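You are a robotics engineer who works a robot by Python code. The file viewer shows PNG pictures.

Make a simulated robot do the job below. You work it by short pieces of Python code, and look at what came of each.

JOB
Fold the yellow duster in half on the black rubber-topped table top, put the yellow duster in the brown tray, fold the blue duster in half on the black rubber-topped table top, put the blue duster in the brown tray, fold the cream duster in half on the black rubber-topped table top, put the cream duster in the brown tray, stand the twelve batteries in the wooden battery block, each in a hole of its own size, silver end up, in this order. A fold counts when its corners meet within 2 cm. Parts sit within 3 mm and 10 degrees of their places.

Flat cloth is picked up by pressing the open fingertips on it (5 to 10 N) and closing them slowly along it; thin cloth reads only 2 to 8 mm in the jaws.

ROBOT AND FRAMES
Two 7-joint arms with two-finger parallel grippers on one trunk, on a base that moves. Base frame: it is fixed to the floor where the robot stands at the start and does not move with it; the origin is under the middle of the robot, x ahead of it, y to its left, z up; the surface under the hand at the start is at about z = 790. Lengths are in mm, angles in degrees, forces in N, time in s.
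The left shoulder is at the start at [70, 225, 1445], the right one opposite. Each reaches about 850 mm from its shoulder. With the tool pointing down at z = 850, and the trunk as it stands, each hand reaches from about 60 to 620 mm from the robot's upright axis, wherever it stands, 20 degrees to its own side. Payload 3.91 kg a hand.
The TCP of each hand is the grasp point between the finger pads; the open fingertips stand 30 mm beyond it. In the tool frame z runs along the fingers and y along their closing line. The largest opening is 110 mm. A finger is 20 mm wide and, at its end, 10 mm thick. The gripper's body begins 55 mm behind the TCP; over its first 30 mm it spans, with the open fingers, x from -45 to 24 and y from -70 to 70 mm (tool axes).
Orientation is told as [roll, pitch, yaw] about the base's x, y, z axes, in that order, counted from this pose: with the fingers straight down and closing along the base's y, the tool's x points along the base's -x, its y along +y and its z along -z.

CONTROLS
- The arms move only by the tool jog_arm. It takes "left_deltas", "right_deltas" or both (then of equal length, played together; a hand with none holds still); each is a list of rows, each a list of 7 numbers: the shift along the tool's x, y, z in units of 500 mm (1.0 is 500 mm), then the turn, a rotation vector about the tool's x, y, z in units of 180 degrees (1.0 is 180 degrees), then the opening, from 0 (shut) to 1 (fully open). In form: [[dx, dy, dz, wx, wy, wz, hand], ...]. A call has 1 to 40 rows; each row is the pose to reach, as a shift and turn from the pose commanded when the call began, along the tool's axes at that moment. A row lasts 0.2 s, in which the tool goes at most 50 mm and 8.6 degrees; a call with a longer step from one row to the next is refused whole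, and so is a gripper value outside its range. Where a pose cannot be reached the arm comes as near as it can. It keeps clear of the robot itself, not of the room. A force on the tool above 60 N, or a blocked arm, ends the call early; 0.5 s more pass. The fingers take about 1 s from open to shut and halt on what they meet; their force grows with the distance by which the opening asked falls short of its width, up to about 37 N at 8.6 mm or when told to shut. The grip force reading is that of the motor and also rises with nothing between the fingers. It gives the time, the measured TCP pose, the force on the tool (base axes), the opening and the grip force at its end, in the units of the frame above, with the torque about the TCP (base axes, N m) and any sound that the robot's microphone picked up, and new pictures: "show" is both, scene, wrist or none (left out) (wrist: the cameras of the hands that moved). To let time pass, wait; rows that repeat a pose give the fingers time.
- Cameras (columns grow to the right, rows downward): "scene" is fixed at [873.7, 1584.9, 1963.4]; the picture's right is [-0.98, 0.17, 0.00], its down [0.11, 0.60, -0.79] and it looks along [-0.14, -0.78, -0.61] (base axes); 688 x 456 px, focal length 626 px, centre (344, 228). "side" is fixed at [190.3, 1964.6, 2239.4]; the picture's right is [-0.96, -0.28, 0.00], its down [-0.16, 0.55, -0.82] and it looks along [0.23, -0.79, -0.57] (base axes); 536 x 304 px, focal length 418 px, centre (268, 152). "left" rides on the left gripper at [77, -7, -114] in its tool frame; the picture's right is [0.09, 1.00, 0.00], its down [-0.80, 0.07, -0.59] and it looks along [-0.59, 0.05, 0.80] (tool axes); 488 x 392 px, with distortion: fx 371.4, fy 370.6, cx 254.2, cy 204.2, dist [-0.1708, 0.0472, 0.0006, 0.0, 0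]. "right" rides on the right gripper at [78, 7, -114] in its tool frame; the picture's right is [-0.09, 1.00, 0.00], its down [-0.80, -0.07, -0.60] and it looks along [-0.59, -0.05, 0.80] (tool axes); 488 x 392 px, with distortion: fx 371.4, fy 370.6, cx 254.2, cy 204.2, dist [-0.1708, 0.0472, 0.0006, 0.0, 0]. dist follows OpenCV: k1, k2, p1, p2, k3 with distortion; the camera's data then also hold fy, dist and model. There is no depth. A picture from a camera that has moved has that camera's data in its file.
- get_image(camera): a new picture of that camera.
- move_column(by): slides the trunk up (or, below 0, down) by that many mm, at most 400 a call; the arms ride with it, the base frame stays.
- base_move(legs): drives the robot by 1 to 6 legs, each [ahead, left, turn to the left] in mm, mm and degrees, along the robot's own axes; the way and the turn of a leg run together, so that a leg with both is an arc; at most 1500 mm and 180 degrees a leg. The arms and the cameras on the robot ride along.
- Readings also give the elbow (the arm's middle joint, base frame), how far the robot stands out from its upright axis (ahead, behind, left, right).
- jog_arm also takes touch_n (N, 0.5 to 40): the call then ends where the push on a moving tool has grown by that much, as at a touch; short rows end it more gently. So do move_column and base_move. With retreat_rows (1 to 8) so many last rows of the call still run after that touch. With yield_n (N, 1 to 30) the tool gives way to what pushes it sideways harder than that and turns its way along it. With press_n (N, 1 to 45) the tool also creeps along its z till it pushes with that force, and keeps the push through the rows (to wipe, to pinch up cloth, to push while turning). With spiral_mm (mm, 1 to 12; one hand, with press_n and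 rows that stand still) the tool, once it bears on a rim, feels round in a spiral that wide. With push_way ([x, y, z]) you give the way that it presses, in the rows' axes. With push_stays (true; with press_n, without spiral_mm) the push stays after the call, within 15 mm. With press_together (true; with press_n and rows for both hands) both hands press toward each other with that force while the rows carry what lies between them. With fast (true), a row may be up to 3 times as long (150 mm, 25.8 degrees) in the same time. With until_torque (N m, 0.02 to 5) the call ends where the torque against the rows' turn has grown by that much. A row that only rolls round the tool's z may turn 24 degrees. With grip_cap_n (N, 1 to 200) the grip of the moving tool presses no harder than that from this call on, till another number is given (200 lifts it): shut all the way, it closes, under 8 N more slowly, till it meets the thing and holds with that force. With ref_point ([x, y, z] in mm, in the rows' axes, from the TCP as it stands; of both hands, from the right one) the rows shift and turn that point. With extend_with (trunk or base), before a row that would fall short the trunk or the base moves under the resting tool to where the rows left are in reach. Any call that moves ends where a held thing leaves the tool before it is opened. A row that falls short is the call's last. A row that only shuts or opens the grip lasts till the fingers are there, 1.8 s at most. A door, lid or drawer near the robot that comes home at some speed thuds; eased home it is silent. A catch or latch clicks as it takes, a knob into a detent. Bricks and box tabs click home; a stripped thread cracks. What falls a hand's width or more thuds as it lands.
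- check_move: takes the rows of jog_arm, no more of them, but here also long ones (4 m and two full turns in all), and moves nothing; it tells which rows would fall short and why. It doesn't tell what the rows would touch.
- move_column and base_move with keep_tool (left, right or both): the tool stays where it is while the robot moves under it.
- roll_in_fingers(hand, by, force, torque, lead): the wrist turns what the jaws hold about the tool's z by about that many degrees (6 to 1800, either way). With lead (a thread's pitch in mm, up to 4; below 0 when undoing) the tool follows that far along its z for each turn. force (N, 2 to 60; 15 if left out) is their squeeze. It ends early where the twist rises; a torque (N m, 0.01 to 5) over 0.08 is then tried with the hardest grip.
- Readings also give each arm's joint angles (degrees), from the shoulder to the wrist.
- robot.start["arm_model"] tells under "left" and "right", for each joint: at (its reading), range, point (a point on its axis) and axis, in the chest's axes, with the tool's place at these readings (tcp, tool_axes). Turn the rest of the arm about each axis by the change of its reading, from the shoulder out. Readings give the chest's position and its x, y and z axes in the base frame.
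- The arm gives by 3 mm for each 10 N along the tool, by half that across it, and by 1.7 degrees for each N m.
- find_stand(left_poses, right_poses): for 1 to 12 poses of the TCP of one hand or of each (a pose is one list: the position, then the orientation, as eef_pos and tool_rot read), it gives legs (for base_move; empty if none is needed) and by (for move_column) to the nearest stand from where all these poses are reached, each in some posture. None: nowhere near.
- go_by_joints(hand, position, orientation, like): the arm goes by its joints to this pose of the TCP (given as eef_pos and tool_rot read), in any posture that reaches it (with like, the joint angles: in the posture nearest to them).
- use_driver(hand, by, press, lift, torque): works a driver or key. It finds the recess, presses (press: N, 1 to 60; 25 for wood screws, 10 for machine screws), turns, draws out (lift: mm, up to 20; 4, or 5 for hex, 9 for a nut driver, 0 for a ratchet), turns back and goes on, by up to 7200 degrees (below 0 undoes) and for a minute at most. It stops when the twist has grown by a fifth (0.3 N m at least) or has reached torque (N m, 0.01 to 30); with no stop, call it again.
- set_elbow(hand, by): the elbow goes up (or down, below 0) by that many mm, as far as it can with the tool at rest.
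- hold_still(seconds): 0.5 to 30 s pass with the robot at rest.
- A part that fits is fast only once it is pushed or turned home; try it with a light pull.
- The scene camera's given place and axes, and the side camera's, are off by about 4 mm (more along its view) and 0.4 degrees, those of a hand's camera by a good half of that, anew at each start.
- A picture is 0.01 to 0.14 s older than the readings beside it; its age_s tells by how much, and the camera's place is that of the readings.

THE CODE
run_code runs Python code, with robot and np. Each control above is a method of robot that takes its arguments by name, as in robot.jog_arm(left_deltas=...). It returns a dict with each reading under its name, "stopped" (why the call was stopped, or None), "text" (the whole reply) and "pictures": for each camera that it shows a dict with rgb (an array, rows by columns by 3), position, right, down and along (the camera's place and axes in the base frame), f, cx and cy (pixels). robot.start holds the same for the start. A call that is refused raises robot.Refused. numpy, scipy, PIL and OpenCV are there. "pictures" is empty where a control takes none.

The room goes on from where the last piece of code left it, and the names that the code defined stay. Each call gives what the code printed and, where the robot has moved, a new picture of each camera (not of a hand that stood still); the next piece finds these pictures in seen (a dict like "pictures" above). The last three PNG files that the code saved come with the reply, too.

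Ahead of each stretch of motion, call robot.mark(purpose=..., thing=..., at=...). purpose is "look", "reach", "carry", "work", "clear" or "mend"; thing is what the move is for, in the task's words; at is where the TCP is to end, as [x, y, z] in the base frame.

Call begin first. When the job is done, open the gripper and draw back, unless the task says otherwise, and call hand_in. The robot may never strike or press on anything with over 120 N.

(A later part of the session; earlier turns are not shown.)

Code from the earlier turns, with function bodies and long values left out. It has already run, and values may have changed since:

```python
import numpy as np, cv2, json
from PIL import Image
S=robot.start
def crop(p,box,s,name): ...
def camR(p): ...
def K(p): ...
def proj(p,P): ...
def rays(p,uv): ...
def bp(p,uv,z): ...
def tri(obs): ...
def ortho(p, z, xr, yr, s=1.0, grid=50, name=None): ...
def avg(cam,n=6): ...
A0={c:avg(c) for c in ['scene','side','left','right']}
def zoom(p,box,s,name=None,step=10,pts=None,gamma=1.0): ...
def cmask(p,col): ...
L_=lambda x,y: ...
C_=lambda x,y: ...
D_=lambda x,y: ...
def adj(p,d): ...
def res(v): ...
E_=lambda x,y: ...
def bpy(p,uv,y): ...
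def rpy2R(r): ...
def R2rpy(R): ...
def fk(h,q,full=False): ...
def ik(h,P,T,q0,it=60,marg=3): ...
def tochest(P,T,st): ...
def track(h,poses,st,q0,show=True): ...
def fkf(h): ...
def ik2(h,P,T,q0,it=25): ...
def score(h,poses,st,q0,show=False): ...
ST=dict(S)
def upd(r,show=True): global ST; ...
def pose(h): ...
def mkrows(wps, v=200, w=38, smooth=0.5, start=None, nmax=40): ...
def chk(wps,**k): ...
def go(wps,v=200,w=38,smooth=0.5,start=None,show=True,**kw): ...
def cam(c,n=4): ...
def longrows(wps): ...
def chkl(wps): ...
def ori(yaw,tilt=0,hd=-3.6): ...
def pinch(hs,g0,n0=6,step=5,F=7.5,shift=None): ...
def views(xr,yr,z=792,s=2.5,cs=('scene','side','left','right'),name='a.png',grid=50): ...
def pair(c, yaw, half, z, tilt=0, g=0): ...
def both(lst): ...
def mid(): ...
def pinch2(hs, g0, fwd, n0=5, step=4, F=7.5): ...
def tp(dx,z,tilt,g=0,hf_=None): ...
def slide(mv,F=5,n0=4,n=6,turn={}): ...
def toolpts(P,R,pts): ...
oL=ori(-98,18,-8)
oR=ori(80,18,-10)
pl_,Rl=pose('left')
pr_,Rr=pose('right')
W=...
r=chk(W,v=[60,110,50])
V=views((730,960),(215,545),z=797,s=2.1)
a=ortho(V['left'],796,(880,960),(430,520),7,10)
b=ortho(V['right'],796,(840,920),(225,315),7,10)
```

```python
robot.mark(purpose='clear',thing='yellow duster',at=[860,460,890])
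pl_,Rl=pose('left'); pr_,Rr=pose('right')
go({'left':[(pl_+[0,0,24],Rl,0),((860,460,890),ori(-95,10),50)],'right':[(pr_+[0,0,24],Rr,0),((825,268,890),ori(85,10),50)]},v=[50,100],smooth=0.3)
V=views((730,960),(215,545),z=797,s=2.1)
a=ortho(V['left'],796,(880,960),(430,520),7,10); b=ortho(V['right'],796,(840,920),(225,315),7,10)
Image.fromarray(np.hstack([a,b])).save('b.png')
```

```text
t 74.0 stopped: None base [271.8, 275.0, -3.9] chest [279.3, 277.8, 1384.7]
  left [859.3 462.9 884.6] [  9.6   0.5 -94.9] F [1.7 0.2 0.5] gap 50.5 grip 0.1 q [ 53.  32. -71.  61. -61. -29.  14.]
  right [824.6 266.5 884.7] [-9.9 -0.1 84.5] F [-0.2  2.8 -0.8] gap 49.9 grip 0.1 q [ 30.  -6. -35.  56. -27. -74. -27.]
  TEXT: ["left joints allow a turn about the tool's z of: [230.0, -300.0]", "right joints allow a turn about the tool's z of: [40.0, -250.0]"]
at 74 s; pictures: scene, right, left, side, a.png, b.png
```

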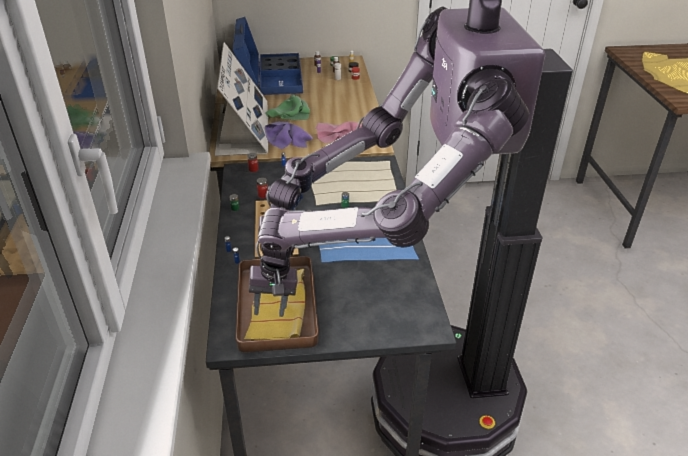

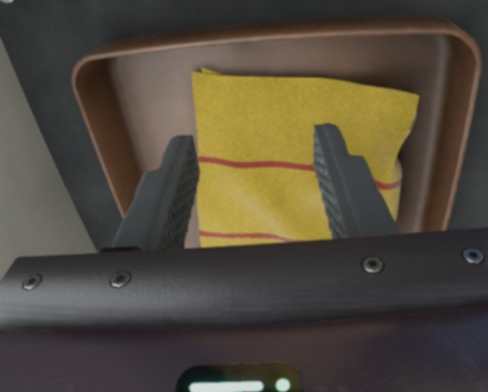

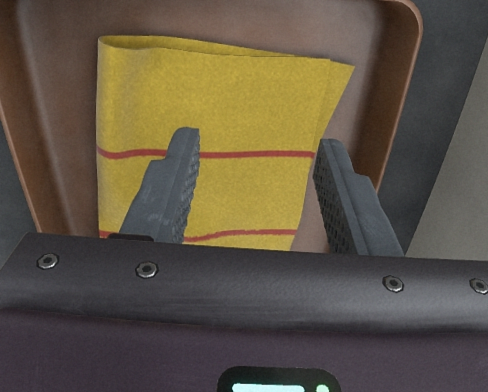

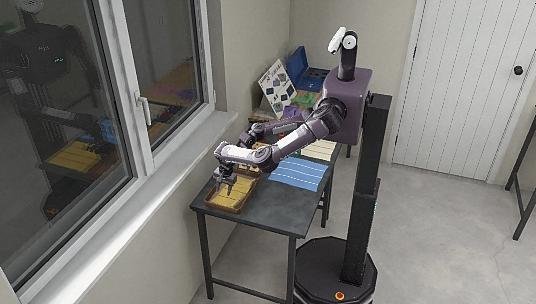

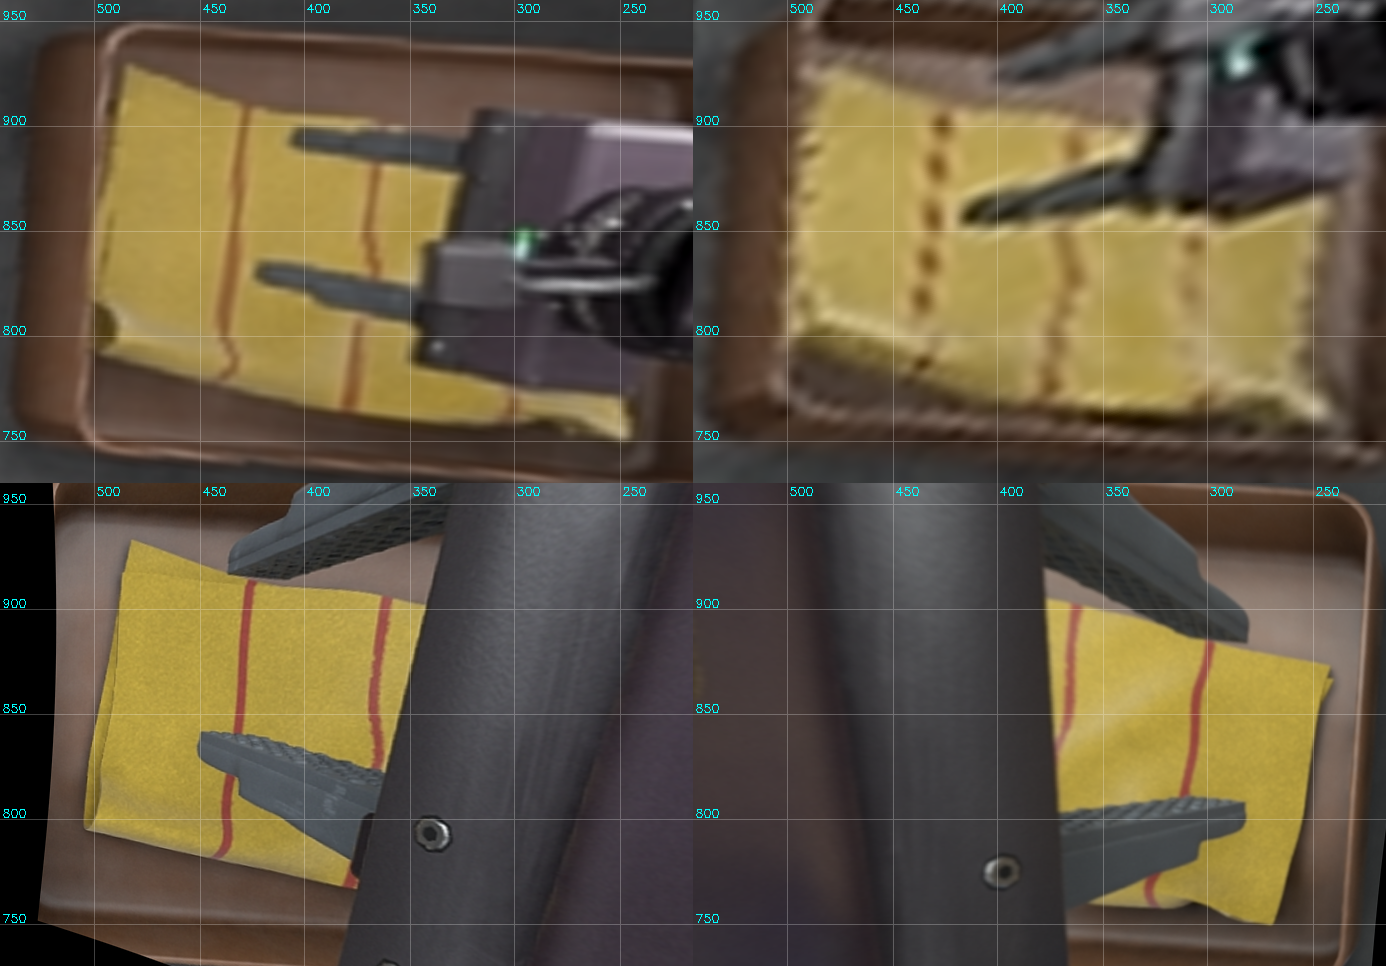

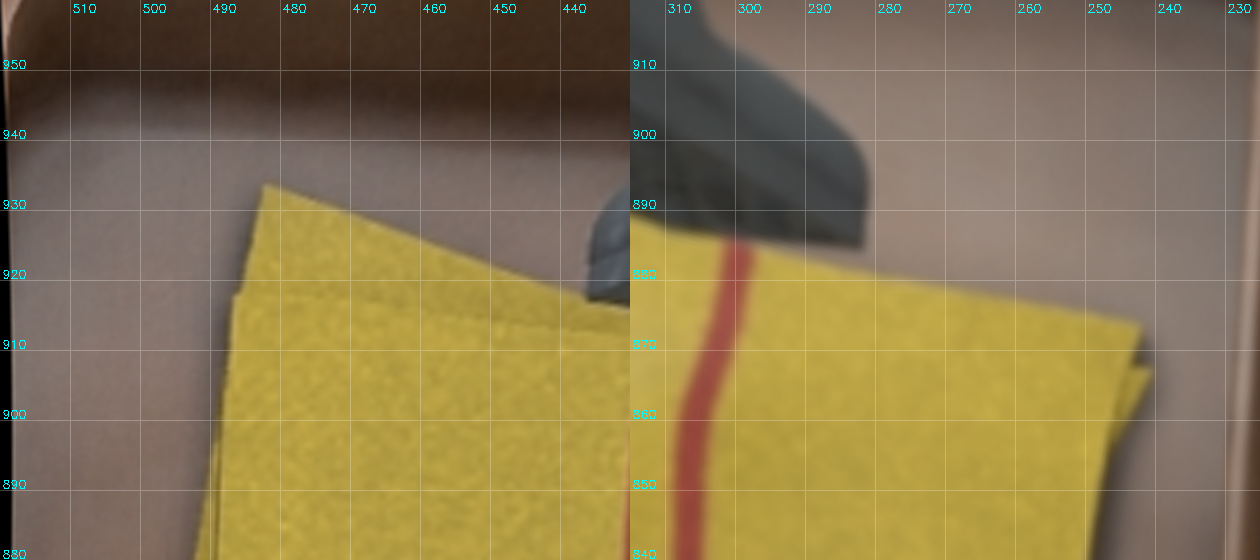

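```python
byw=-5.7; bc=np.array([544.3,105.]); bf=np.array([np.cos(np.radians(byw)),np.sin(np.radians(byw))])
W=both([pair((740,330),-4,97.5,925,5,50),pair(bc,byw,97.5,900,0,50),pair(bc,byw,97.5,821,0,50),pair(bc+[-10,60],byw,97.5,965,0,0),pair(bc+[130,50],byw,97.5,827,0,0)])
chkl(W)
for st in [(272,275,-3.9,1385),(261,125,-3.9,1385),(200,150,-3.9,1385),(170,130,-3.9,1385)]:
    seq=[pair(bc,byw,97.5,900),pair(bc,byw,97.5,821),pair(bc+[-60,30],byw,97.5,965),pair(bc+[90,15],byw,97.5,827),pair(bc+[-20,26],byw,97.5,822),pair(bc+[100,26],byw,97.5,1000)]
    print(st,[score(h,[(s[i][0],R2rpy(s[i][1])) for s in seq],st,ST[h+'_joint angles']) for i,h in enumerate(['left','right'])])
```

```text
every row is in reach
(272, 275, -3.9, 1385) [(8, 0), (4, 0)]
(261, 125, -3.9, 1385) [(10, 0), (4, 0)]
(200, 150, -3.9, 1385) [(10, 0), (5, 0)]
(170, 130, -3.9, 1385) [(10, 0), (6, 0)]
at 74 s; pictures: scene, side
```

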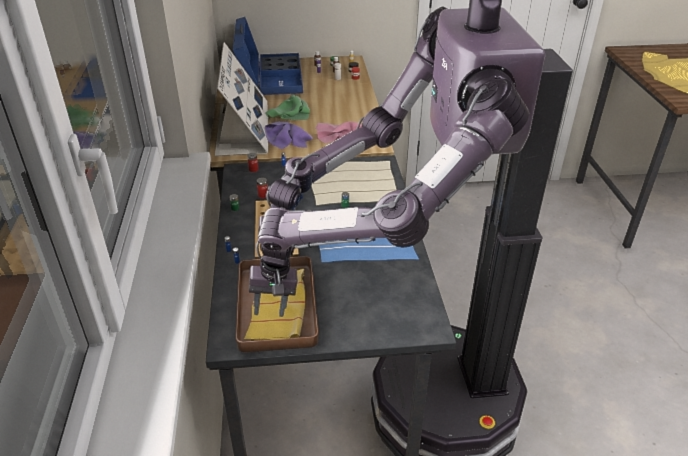

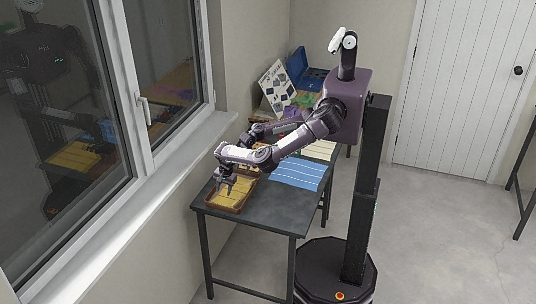

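```python
seq=[pair((740,310),-4.5,97.5,920,5,50),pair(bc+[20,18],byw,97.5,890,0,50),pair(bc,byw,97.5,850,0,50),pair(bc,byw,97.5,827,0,50)]
rest=[pair(bc+[-45,40],byw,97.5,963),pair(bc+[100,26],byw,97.5,827),pair(bc+[10,35],byw,97.5,822),pair(bc+[60,60],byw,97.5,965),tp(-40,970,12),tp(50,965,15),tp(-60,835,4)]
chkl(both(seq+rest))
W=both(seq); r=chk(W,v=[200,200,120,70])
if 'every row' in r['text']:
    robot.mark(purpose='reach',thing='blue duster',at=list(map(float,W['left'][-1][0])))
    go(W,v=[200,200,120,70])
    V=views((370,730),(-70,290),s=1.9)
```

```text
every row is in reach
rows 16 check: every row is in reach
t 78.4 stopped: None base [271.8, 275.0, -3.9] chest [276.0, 274.7, 1385.1]
  left [553.7 200.2 826.4] [  0.3   0.3 -95.6] F [2.5 0.  1.5] gap 50.5 grip 0.0 q [  51.    2. -105.   78.  -65.  -35.   71.]
  right [535.9   6.9 827.9] [ 0.2  0.1 84.6] F [-1.3  1.8  0.4] gap 49.9 grip 0.1 q [-27.  10.   6. 105. -47. -74. -44.]
  TEXT: ["left joints allow a turn about the tool's z of: [170.0, -260.0]", "right joints allow a turn about the tool's z of: [150.0, -190.0]"]
at 78 s; pictures: scene, right, left, side, a.png
```

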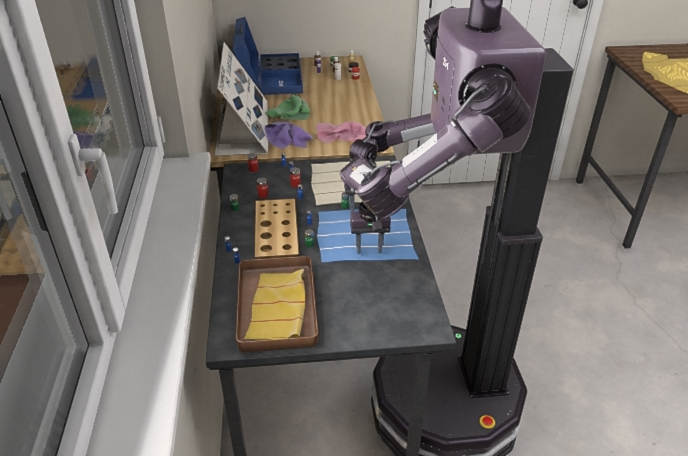

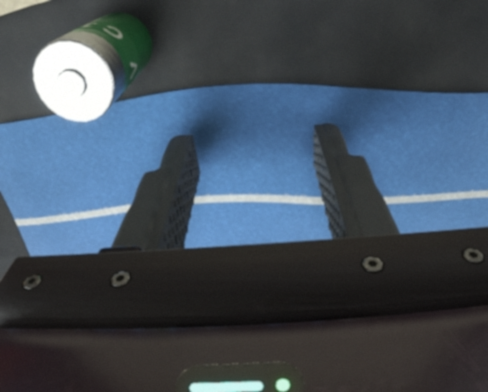

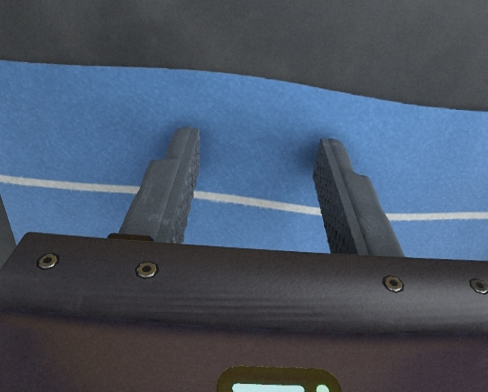

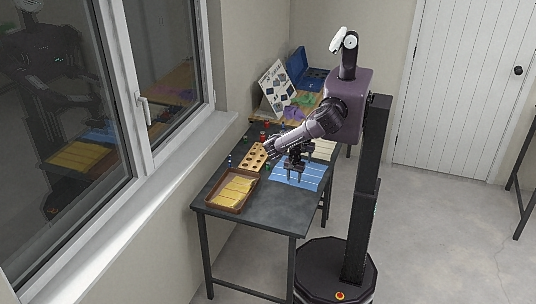

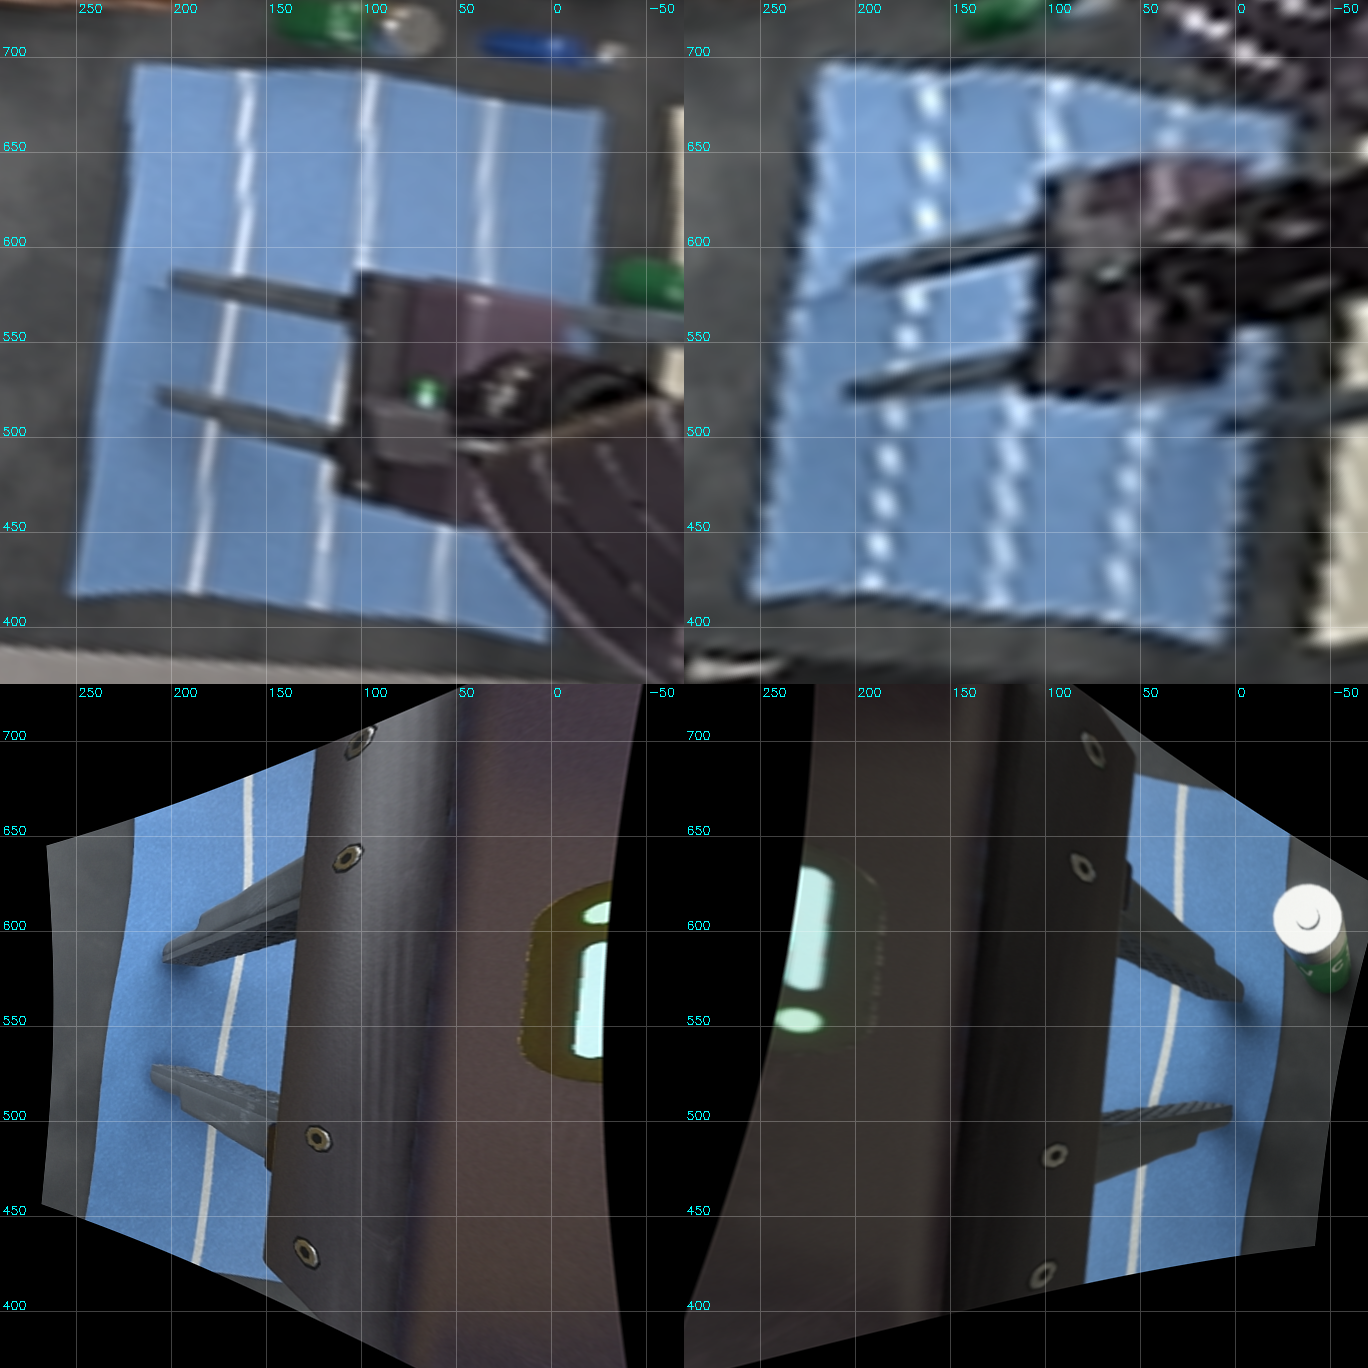

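```python
robot.mark(purpose='work',thing='blue duster',at=[554,200,821])
r=pinch(['left','right'],50,n0=7,F=8.5)
V=views((370,730),(-70,290),s=1.9)
```

```text
t 89.2 stopped: None base [271.8, 275.1, -3.9] chest [274.3, 275.8, 1385.2]
  left [552.9 199.8 821.9] [  0.    0.1 -95.7] F [ 3.1 -0.5  4.3] gap 6.5 grip 4.2 q [  50.    2. -105.   77.  -64.  -35.   70.]
  right [536.    6.9 821.4] [ 0.   0.  84.7] F [-1.5  5.2 11.2] gap 5.2 grip 6.3 q [-27.  12.   5. 104. -46. -72. -44.]
  TEXT: ["left joints allow a turn about the tool's z of: [160.0, -260.0]", "right joints allow a turn about the tool's z of: [140.0, -190.0]"]
at 89 s; pictures: scene, right, left, side, a.png
```

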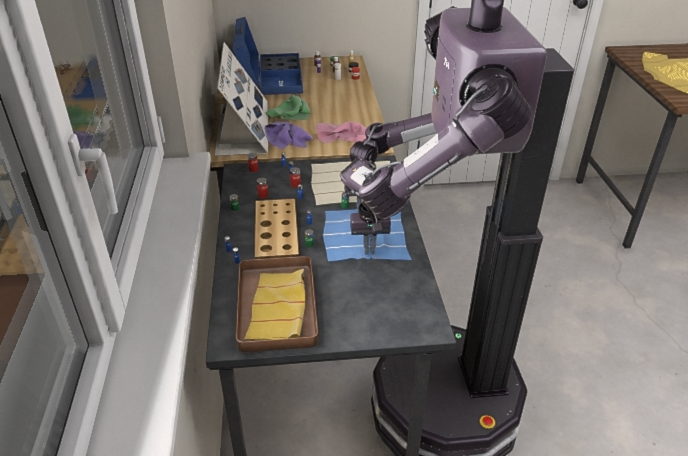

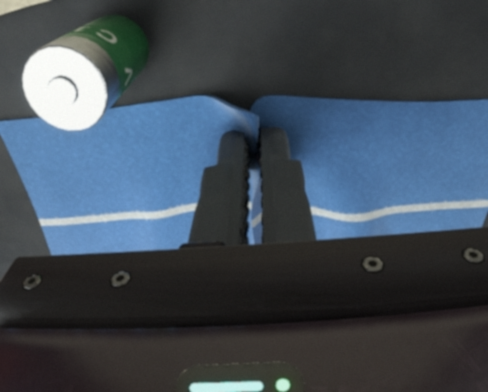

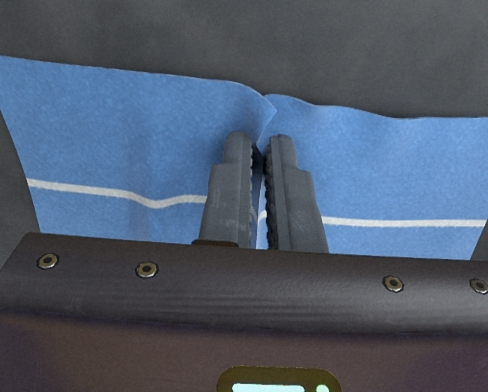

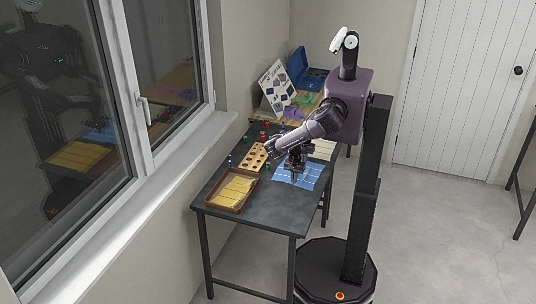

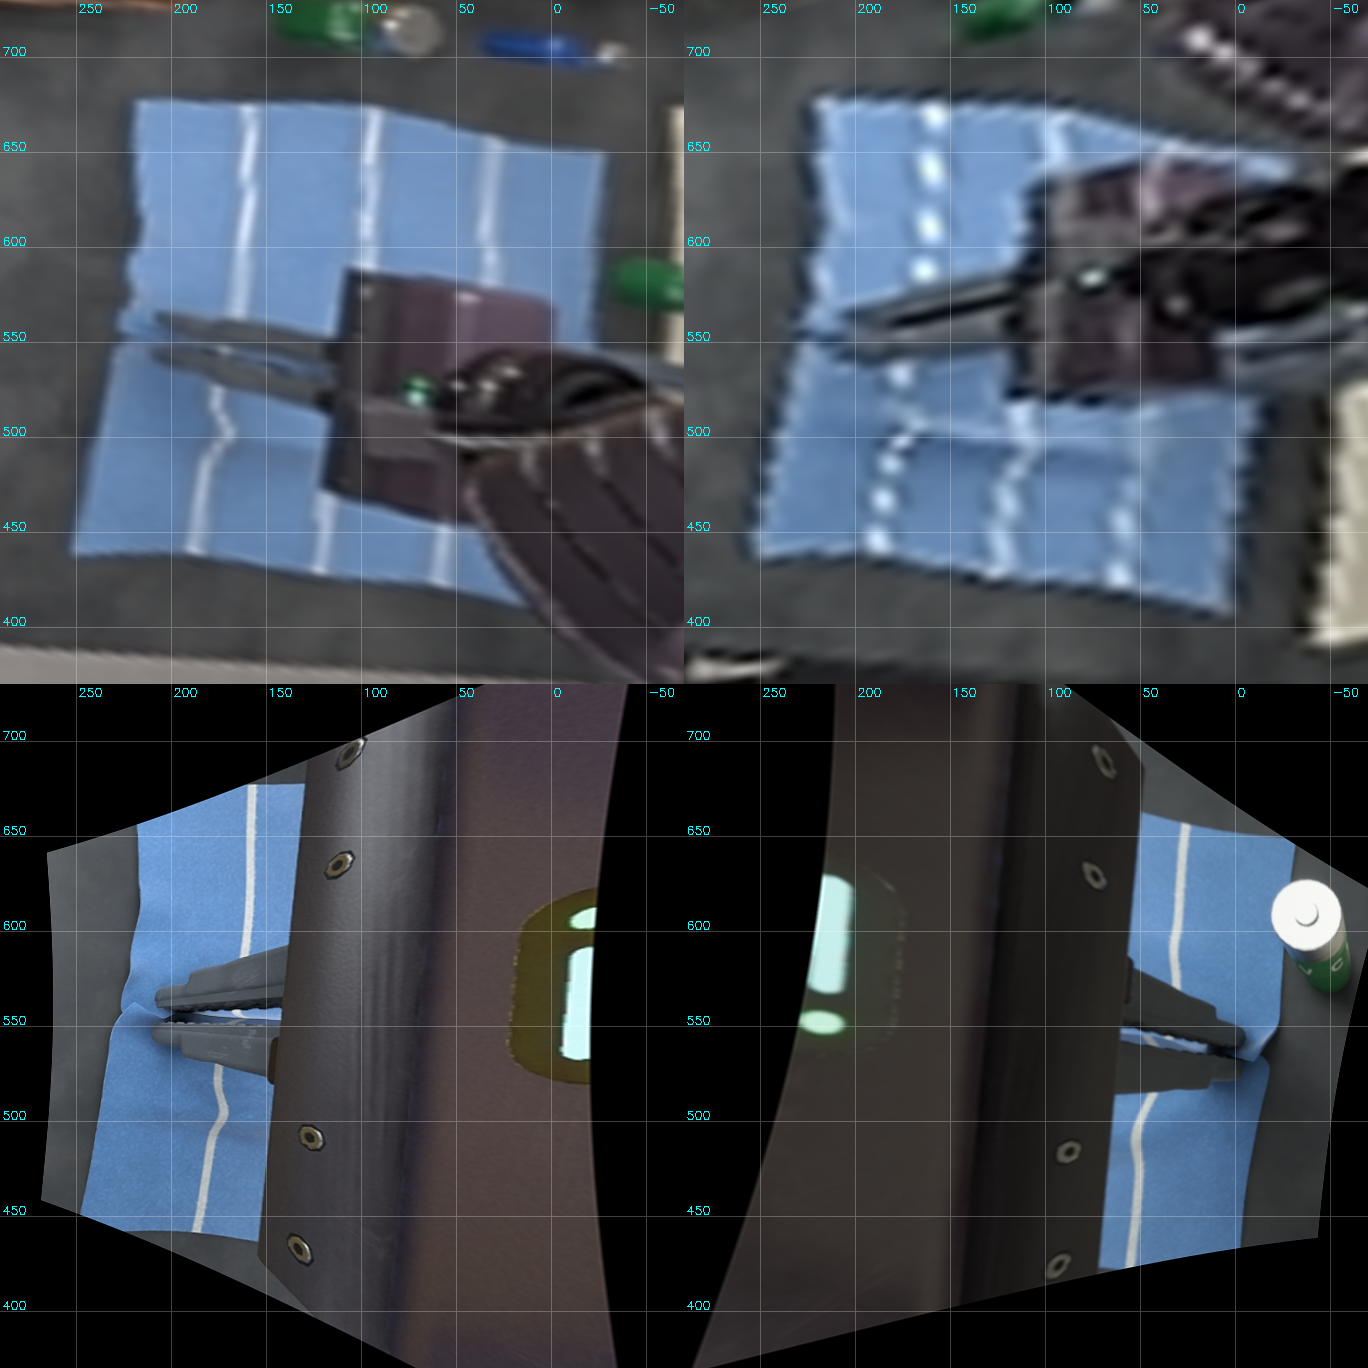

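```python
print(r['text'])
z7=[0.]*7
upd(robot.jog_arm(left_deltas=[z7]*2,right_deltas=[z7]*2))
```

```text
time_s: 89.2
left_eef_pos: [552.9, 199.8, 821.9]
left_tool_rot: [0.0, 0.1, -95.7]
left_ft_force: [3.1, -0.5, 4.3]
left_mean force: [3.17, 1.0, 7.9]
left_ft_torque: [0.39, 0.15, -0.4]
left_finger_gap: 6.5
left_grasp_force: 4.2
left_joint angles: [50.2, 1.9, -105.1, 76.6, -63.8, -34.9, 69.9]
left_elbow: [584.0, 472.0, 1189.0]
right_eef_pos: [536.0, 6.9, 821.4]
right_tool_rot: [0.0, 0.0, 84.7]
right_ft_force: [-1.5, 5.2, 11.2]
right_mean force: [-1.33, 3.59, 8.04]
right_ft_torque: [-0.77, 0.39, 0.27]
right_finger_gap: 5.2
right_grasp_force: 6.3
right_joint angles: [-26.9, 11.6, 5.1, 103.9, -45.5, -72.2, -43.6]
right_elbow: [209.0, -7.0, 1115.0]
left joints allow a turn about the tool's z of: [160.0, -260.0]
right joints allow a turn about the tool's z of: [140.0, -190.0]
trunk travel left (down, up): [-880.0, 60.0]
robot x, y, heading: [271.8, 275.1, -3.9]
stands out: [390.0, 260.0, 280.0, 360.0]
chest position: [274.3, 275.8, 1385.2]
chest axes: [[0.9978, -0.0658, -0.0011], [0.0658, 0.9978, 0.0004], [0.001, -0.0004, 1.0]]
t 89.7 stopped: None base [271.8, 275.1, -3.9] chest [274.4, 275.8, 1385.2]
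  left [552.9 199.8 821.9] [  0.    0.1 -95.7] F [ 3.2 -0.3  5.4] gap 6.5 grip 3.8 q [  50.    2. -105.   77.  -64.  -35.   70.]
  right [536.    6.9 821.5] [ 0.   0.  84.7] F [-1.2  4.7  9.1] gap 5.2 grip 6.0 q [-27.  12.   5. 104. -46. -72. -44.]
  TEXT: ["left joints allow a turn about the tool's z of: [160.0, -260.0]", "right joints allow a turn about the tool's z of: [140.0, -190.0]"]
at 90 s; pictures: scene, side
```

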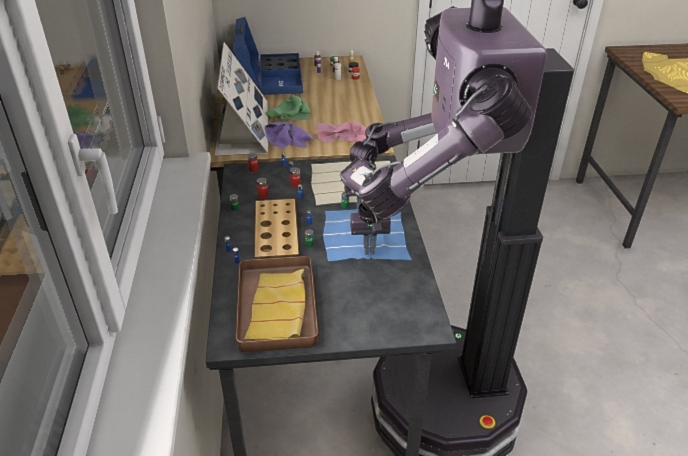

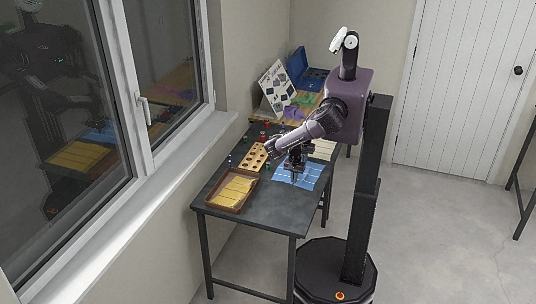

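```python
g10=[0.]*6+[10/110]
upd(robot.jog_arm(left_deltas=[g10,z7,z7],right_deltas=[g10,z7,z7]))
```

```text
t 96.1 stopped: None base [271.8, 275.0, -3.9] chest [275.8, 274.7, 1385.1]
  left [553.5 199.3 822.1] [  0.    0.2 -95.7] F [ 3.5 -0.1  0.6] gap 2.5 grip 12.6 q [  50.    2. -105.   77.  -64.  -35.   70.]
  right [536.4   6.8 821.8] [ 0.3  0.  84.6] F [0.1 3.3 2.7] gap 2.5 grip 10.1 q [-27.  11.   5. 104. -46. -73. -43.]
  TEXT: ["left joints allow a turn about the tool's z of: [160.0, -260.0]", "right joints allow a turn about the tool's z of: [140.0, -190.0]"]
at 96 s; pictures: scene, left, side
```

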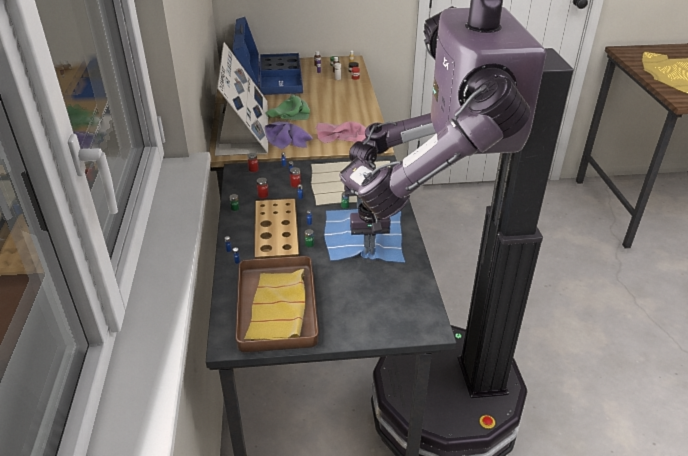

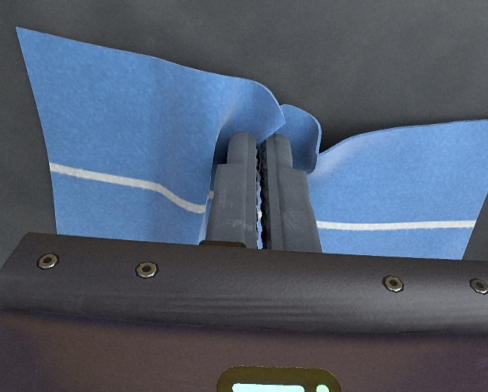

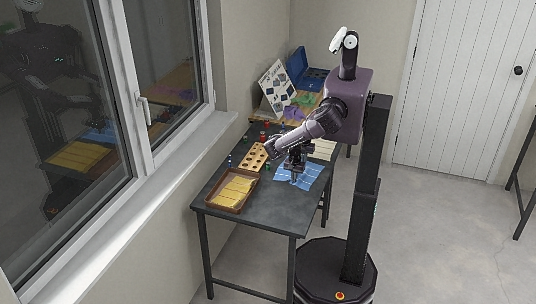

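```python
V=views((370,730),(-70,290),s=1.9)
a=zoom(V['left'],(130,40,390,260),2.7,None,20,gamma=0.8); b=zoom(V['right'],(130,40,390,260),2.7,None,20,gamma=0.7)
Image.fromarray(np.hstack([a,b])).save('b.png')
```

```text
at 96 s; pictures: a.png, b.png
```

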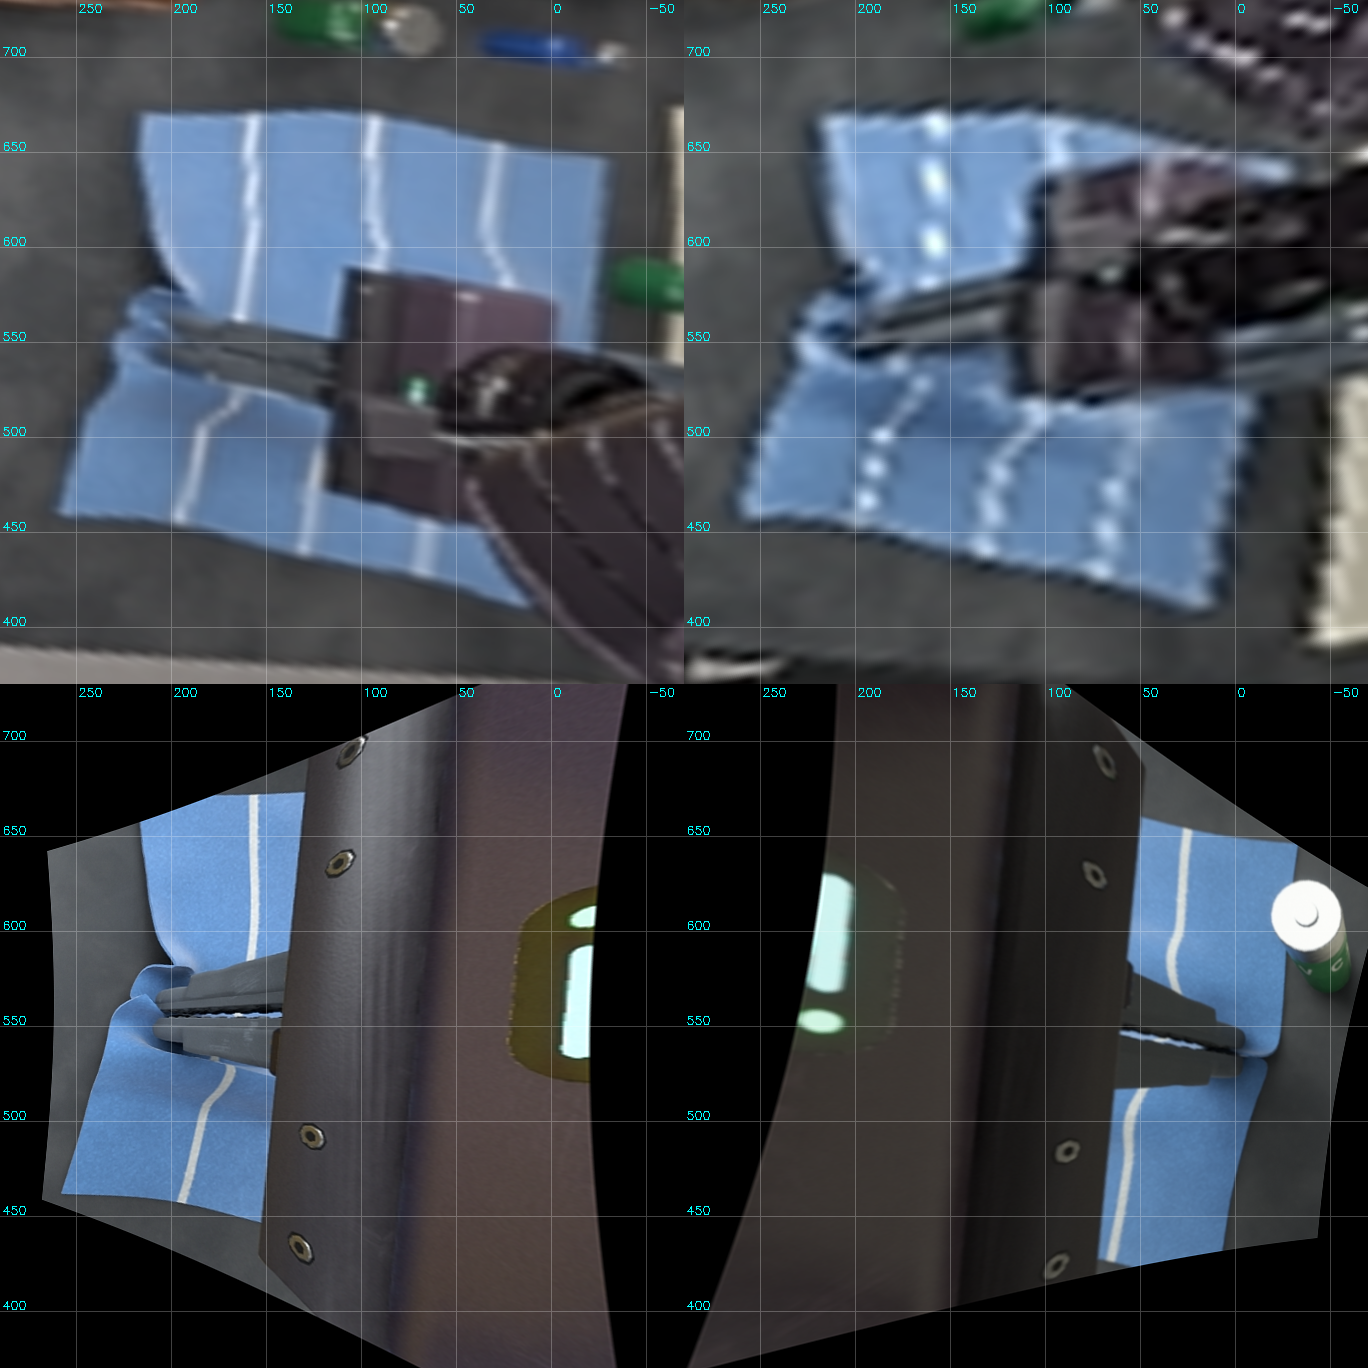

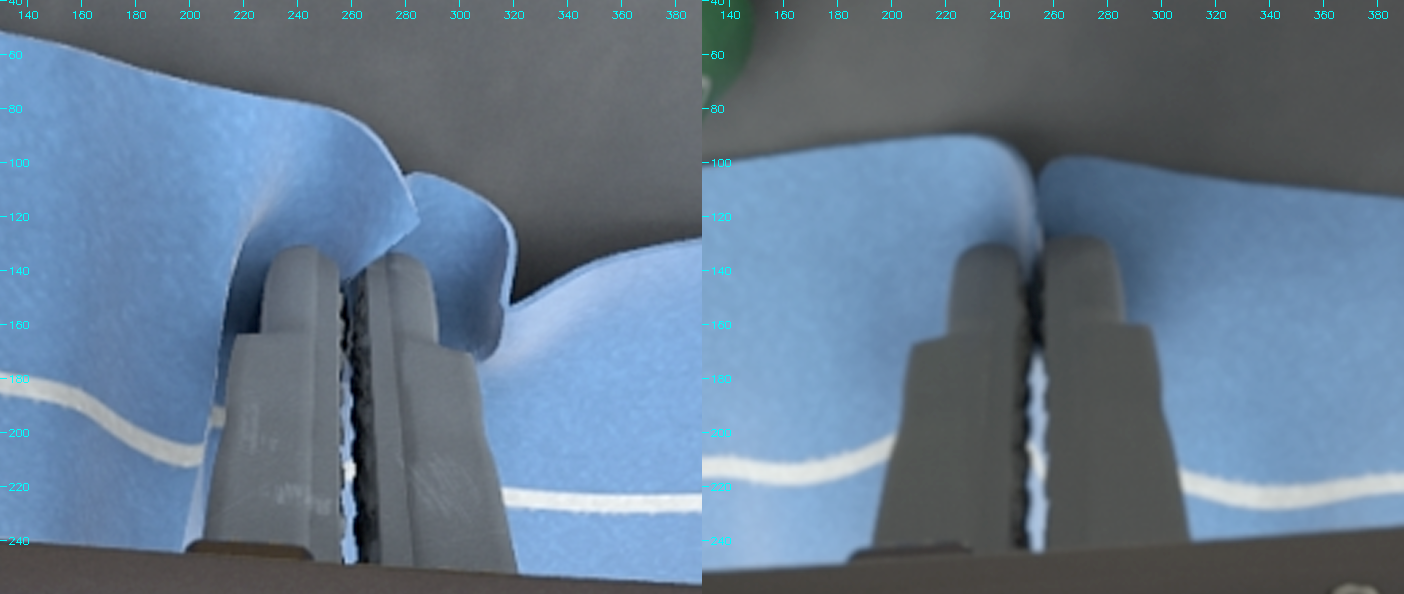

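```python
c,yw_,hf=mid(); print(c,yw_,hf)
W=both([pair(c[:2]+[0,5],byw,hf,848),pair(bc+[-45,40],byw,hf,966)])
robot.mark(purpose='work',thing='blue duster',at=list(map(float,W['left'][-1][0])))
go(W,v=[60,100])
V={c:cam(c,6) for c in ['scene','side','left','right']}
a=zoom(V['left'],(180,0,340,160),4,None,20,gamma=0.8); b=zoom(V['right'],(180,0,340,160),4,None,20,gamma=0.7)
Image.fromarray(np.hstack([a,b])).save('a.png')
a=zoom(V['scene'],(345,170,425,275),8,None,10,gamma=0.8); b=zoom(V['side'],(275,130,325,200),12,None,10,gamma=0.8)
Image.fromarray(np.hstack([a,b])).save('b.png')
```

```text
[544.95 103.05 821.95] -5.076326653068532 96.62900703205017
t 100.0 stopped: None base [271.8, 275.1, -3.9] chest [275.5, 275.4, 1384.4]
  left [508.9 243.5 962.5] [  0.    0.  -95.7] F [ 2.4 -2.9  0.2] gap 2.5 grip 12.7 q [  75.    5. -112.  113.  -74.  -23.  106.]
  right [488.7  49.2 962.4] [-0.1 -0.1 84.2] F [ 0.5  2.8 -2.3] gap 2.5 grip 10.0 q [-44.  -9.   7. 137. -31. -92. -69.]
  TEXT: ["left joints allow a turn about the tool's z of: [250.0, -70.0]", "right joints allow a turn about the tool's z of: [280.0, 0.0]"]
at 101 s; pictures: scene, right, left, side, a.png, b.png
```

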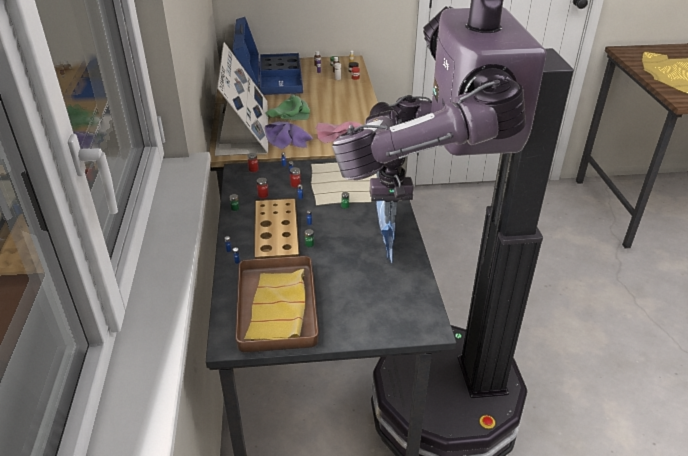

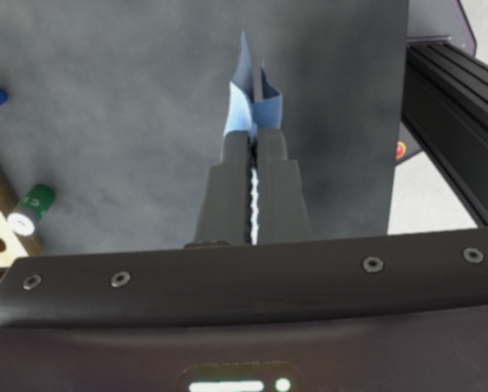

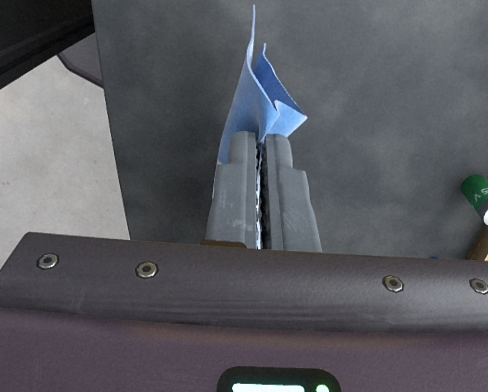

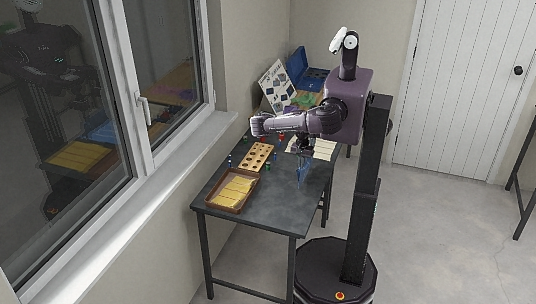

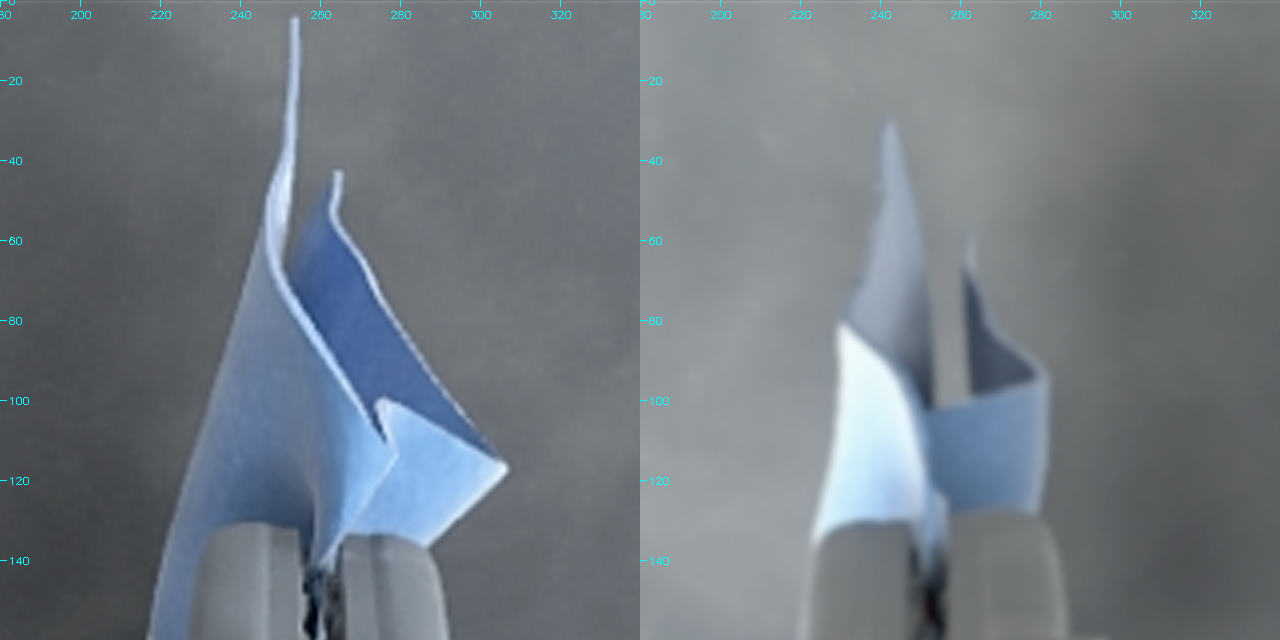

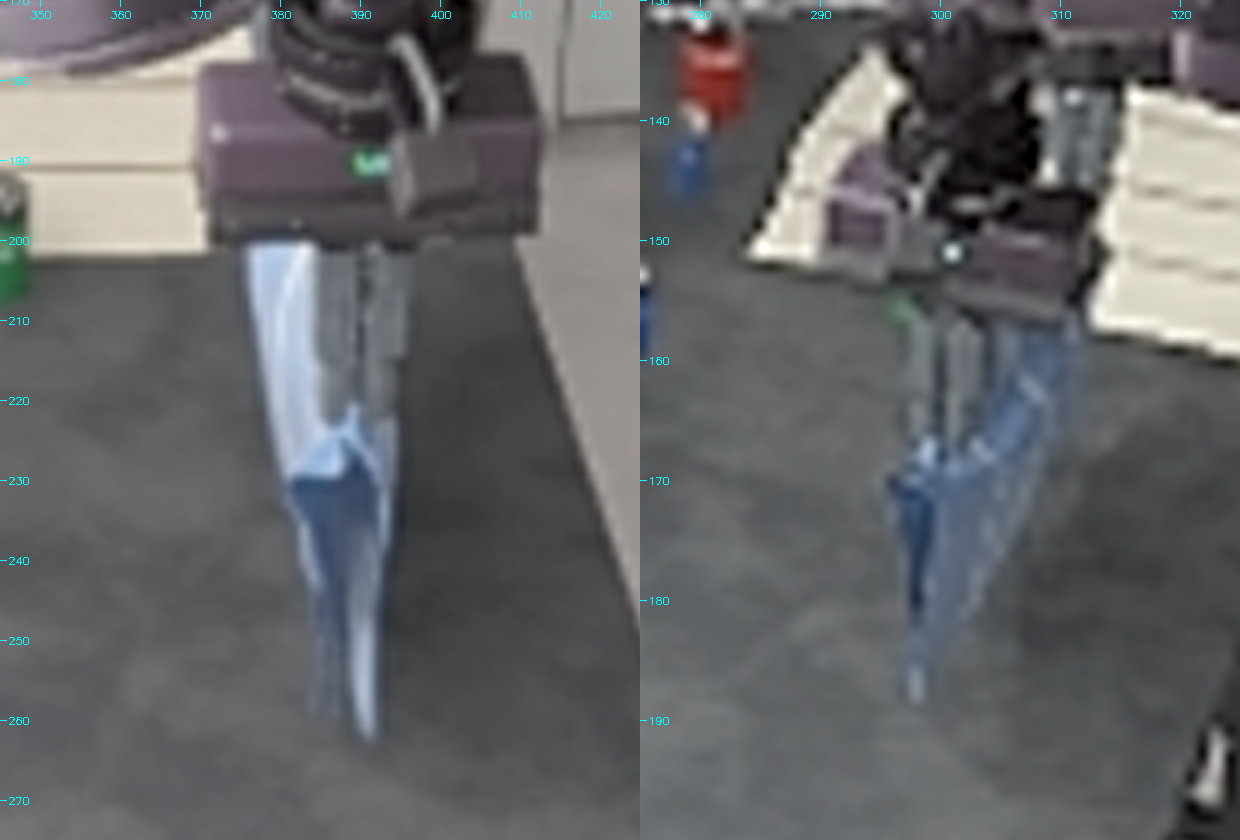

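```python
print('near left',tri([(V['left'],(253.5,4.5)),(V['scene'],(391.3,263))]))
print('far left',tri([(V['left'],(264,43)),(V['scene'],(386,259.7))]))
for nm,uv in [('far right',(243,30)),('near right',(262,58))]:
    X=[bp(V['right'],uv,z)[0] for z in (795,810,825)]
    print(nm,np.round(X).tolist(),proj(V['side'],X).round(1).tolist(),proj(V['scene'],X).round(1).tolist())
V={c:cam(c,12) for c in ['scene','side','left','right']}
def stretch(im):
    lab=im.astype(float); b=np.clip((lab[...,2]-lab[...,0])*5+30,0,255).astype(np.uint8); return np.dstack([b]*3)
a=zoom(V['side'],(290,150,325,195),16,None,5,gamma=0.7)
Image.fromarray(np.hstack([a,stretch(a)])).save('b.png')
```

```text
near left (array([508.8996149 , 291.37466334, 821.30348368]), [array([-1.3, -0.4]), array([-0.3, -0. ])])
far left (array([516.61591774, 264.41478096, 811.85216361]), [array([0., 0.]), array([0., 0.])])
far right [[493.0, 22.0, 795.0], [492.0, 20.0, 810.0], [491.0, 17.0, 825.0]] [[310.3, 163.9], [310.7, 161.6], [311.1, 159.2]] [[376.0, 214.2], [376.3, 209.8], [376.6, 205.4]]
near right [[483.0, 45.0, 795.0], [483.0, 41.0, 810.0], [482.0, 37.0, 825.0]] [[311.2, 166.4], [311.6, 163.9], [311.9, 161.5]] [[380.6, 218.1], [380.7, 213.5], [380.7, 208.9]]
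at 101 s; pictures: b.png
```

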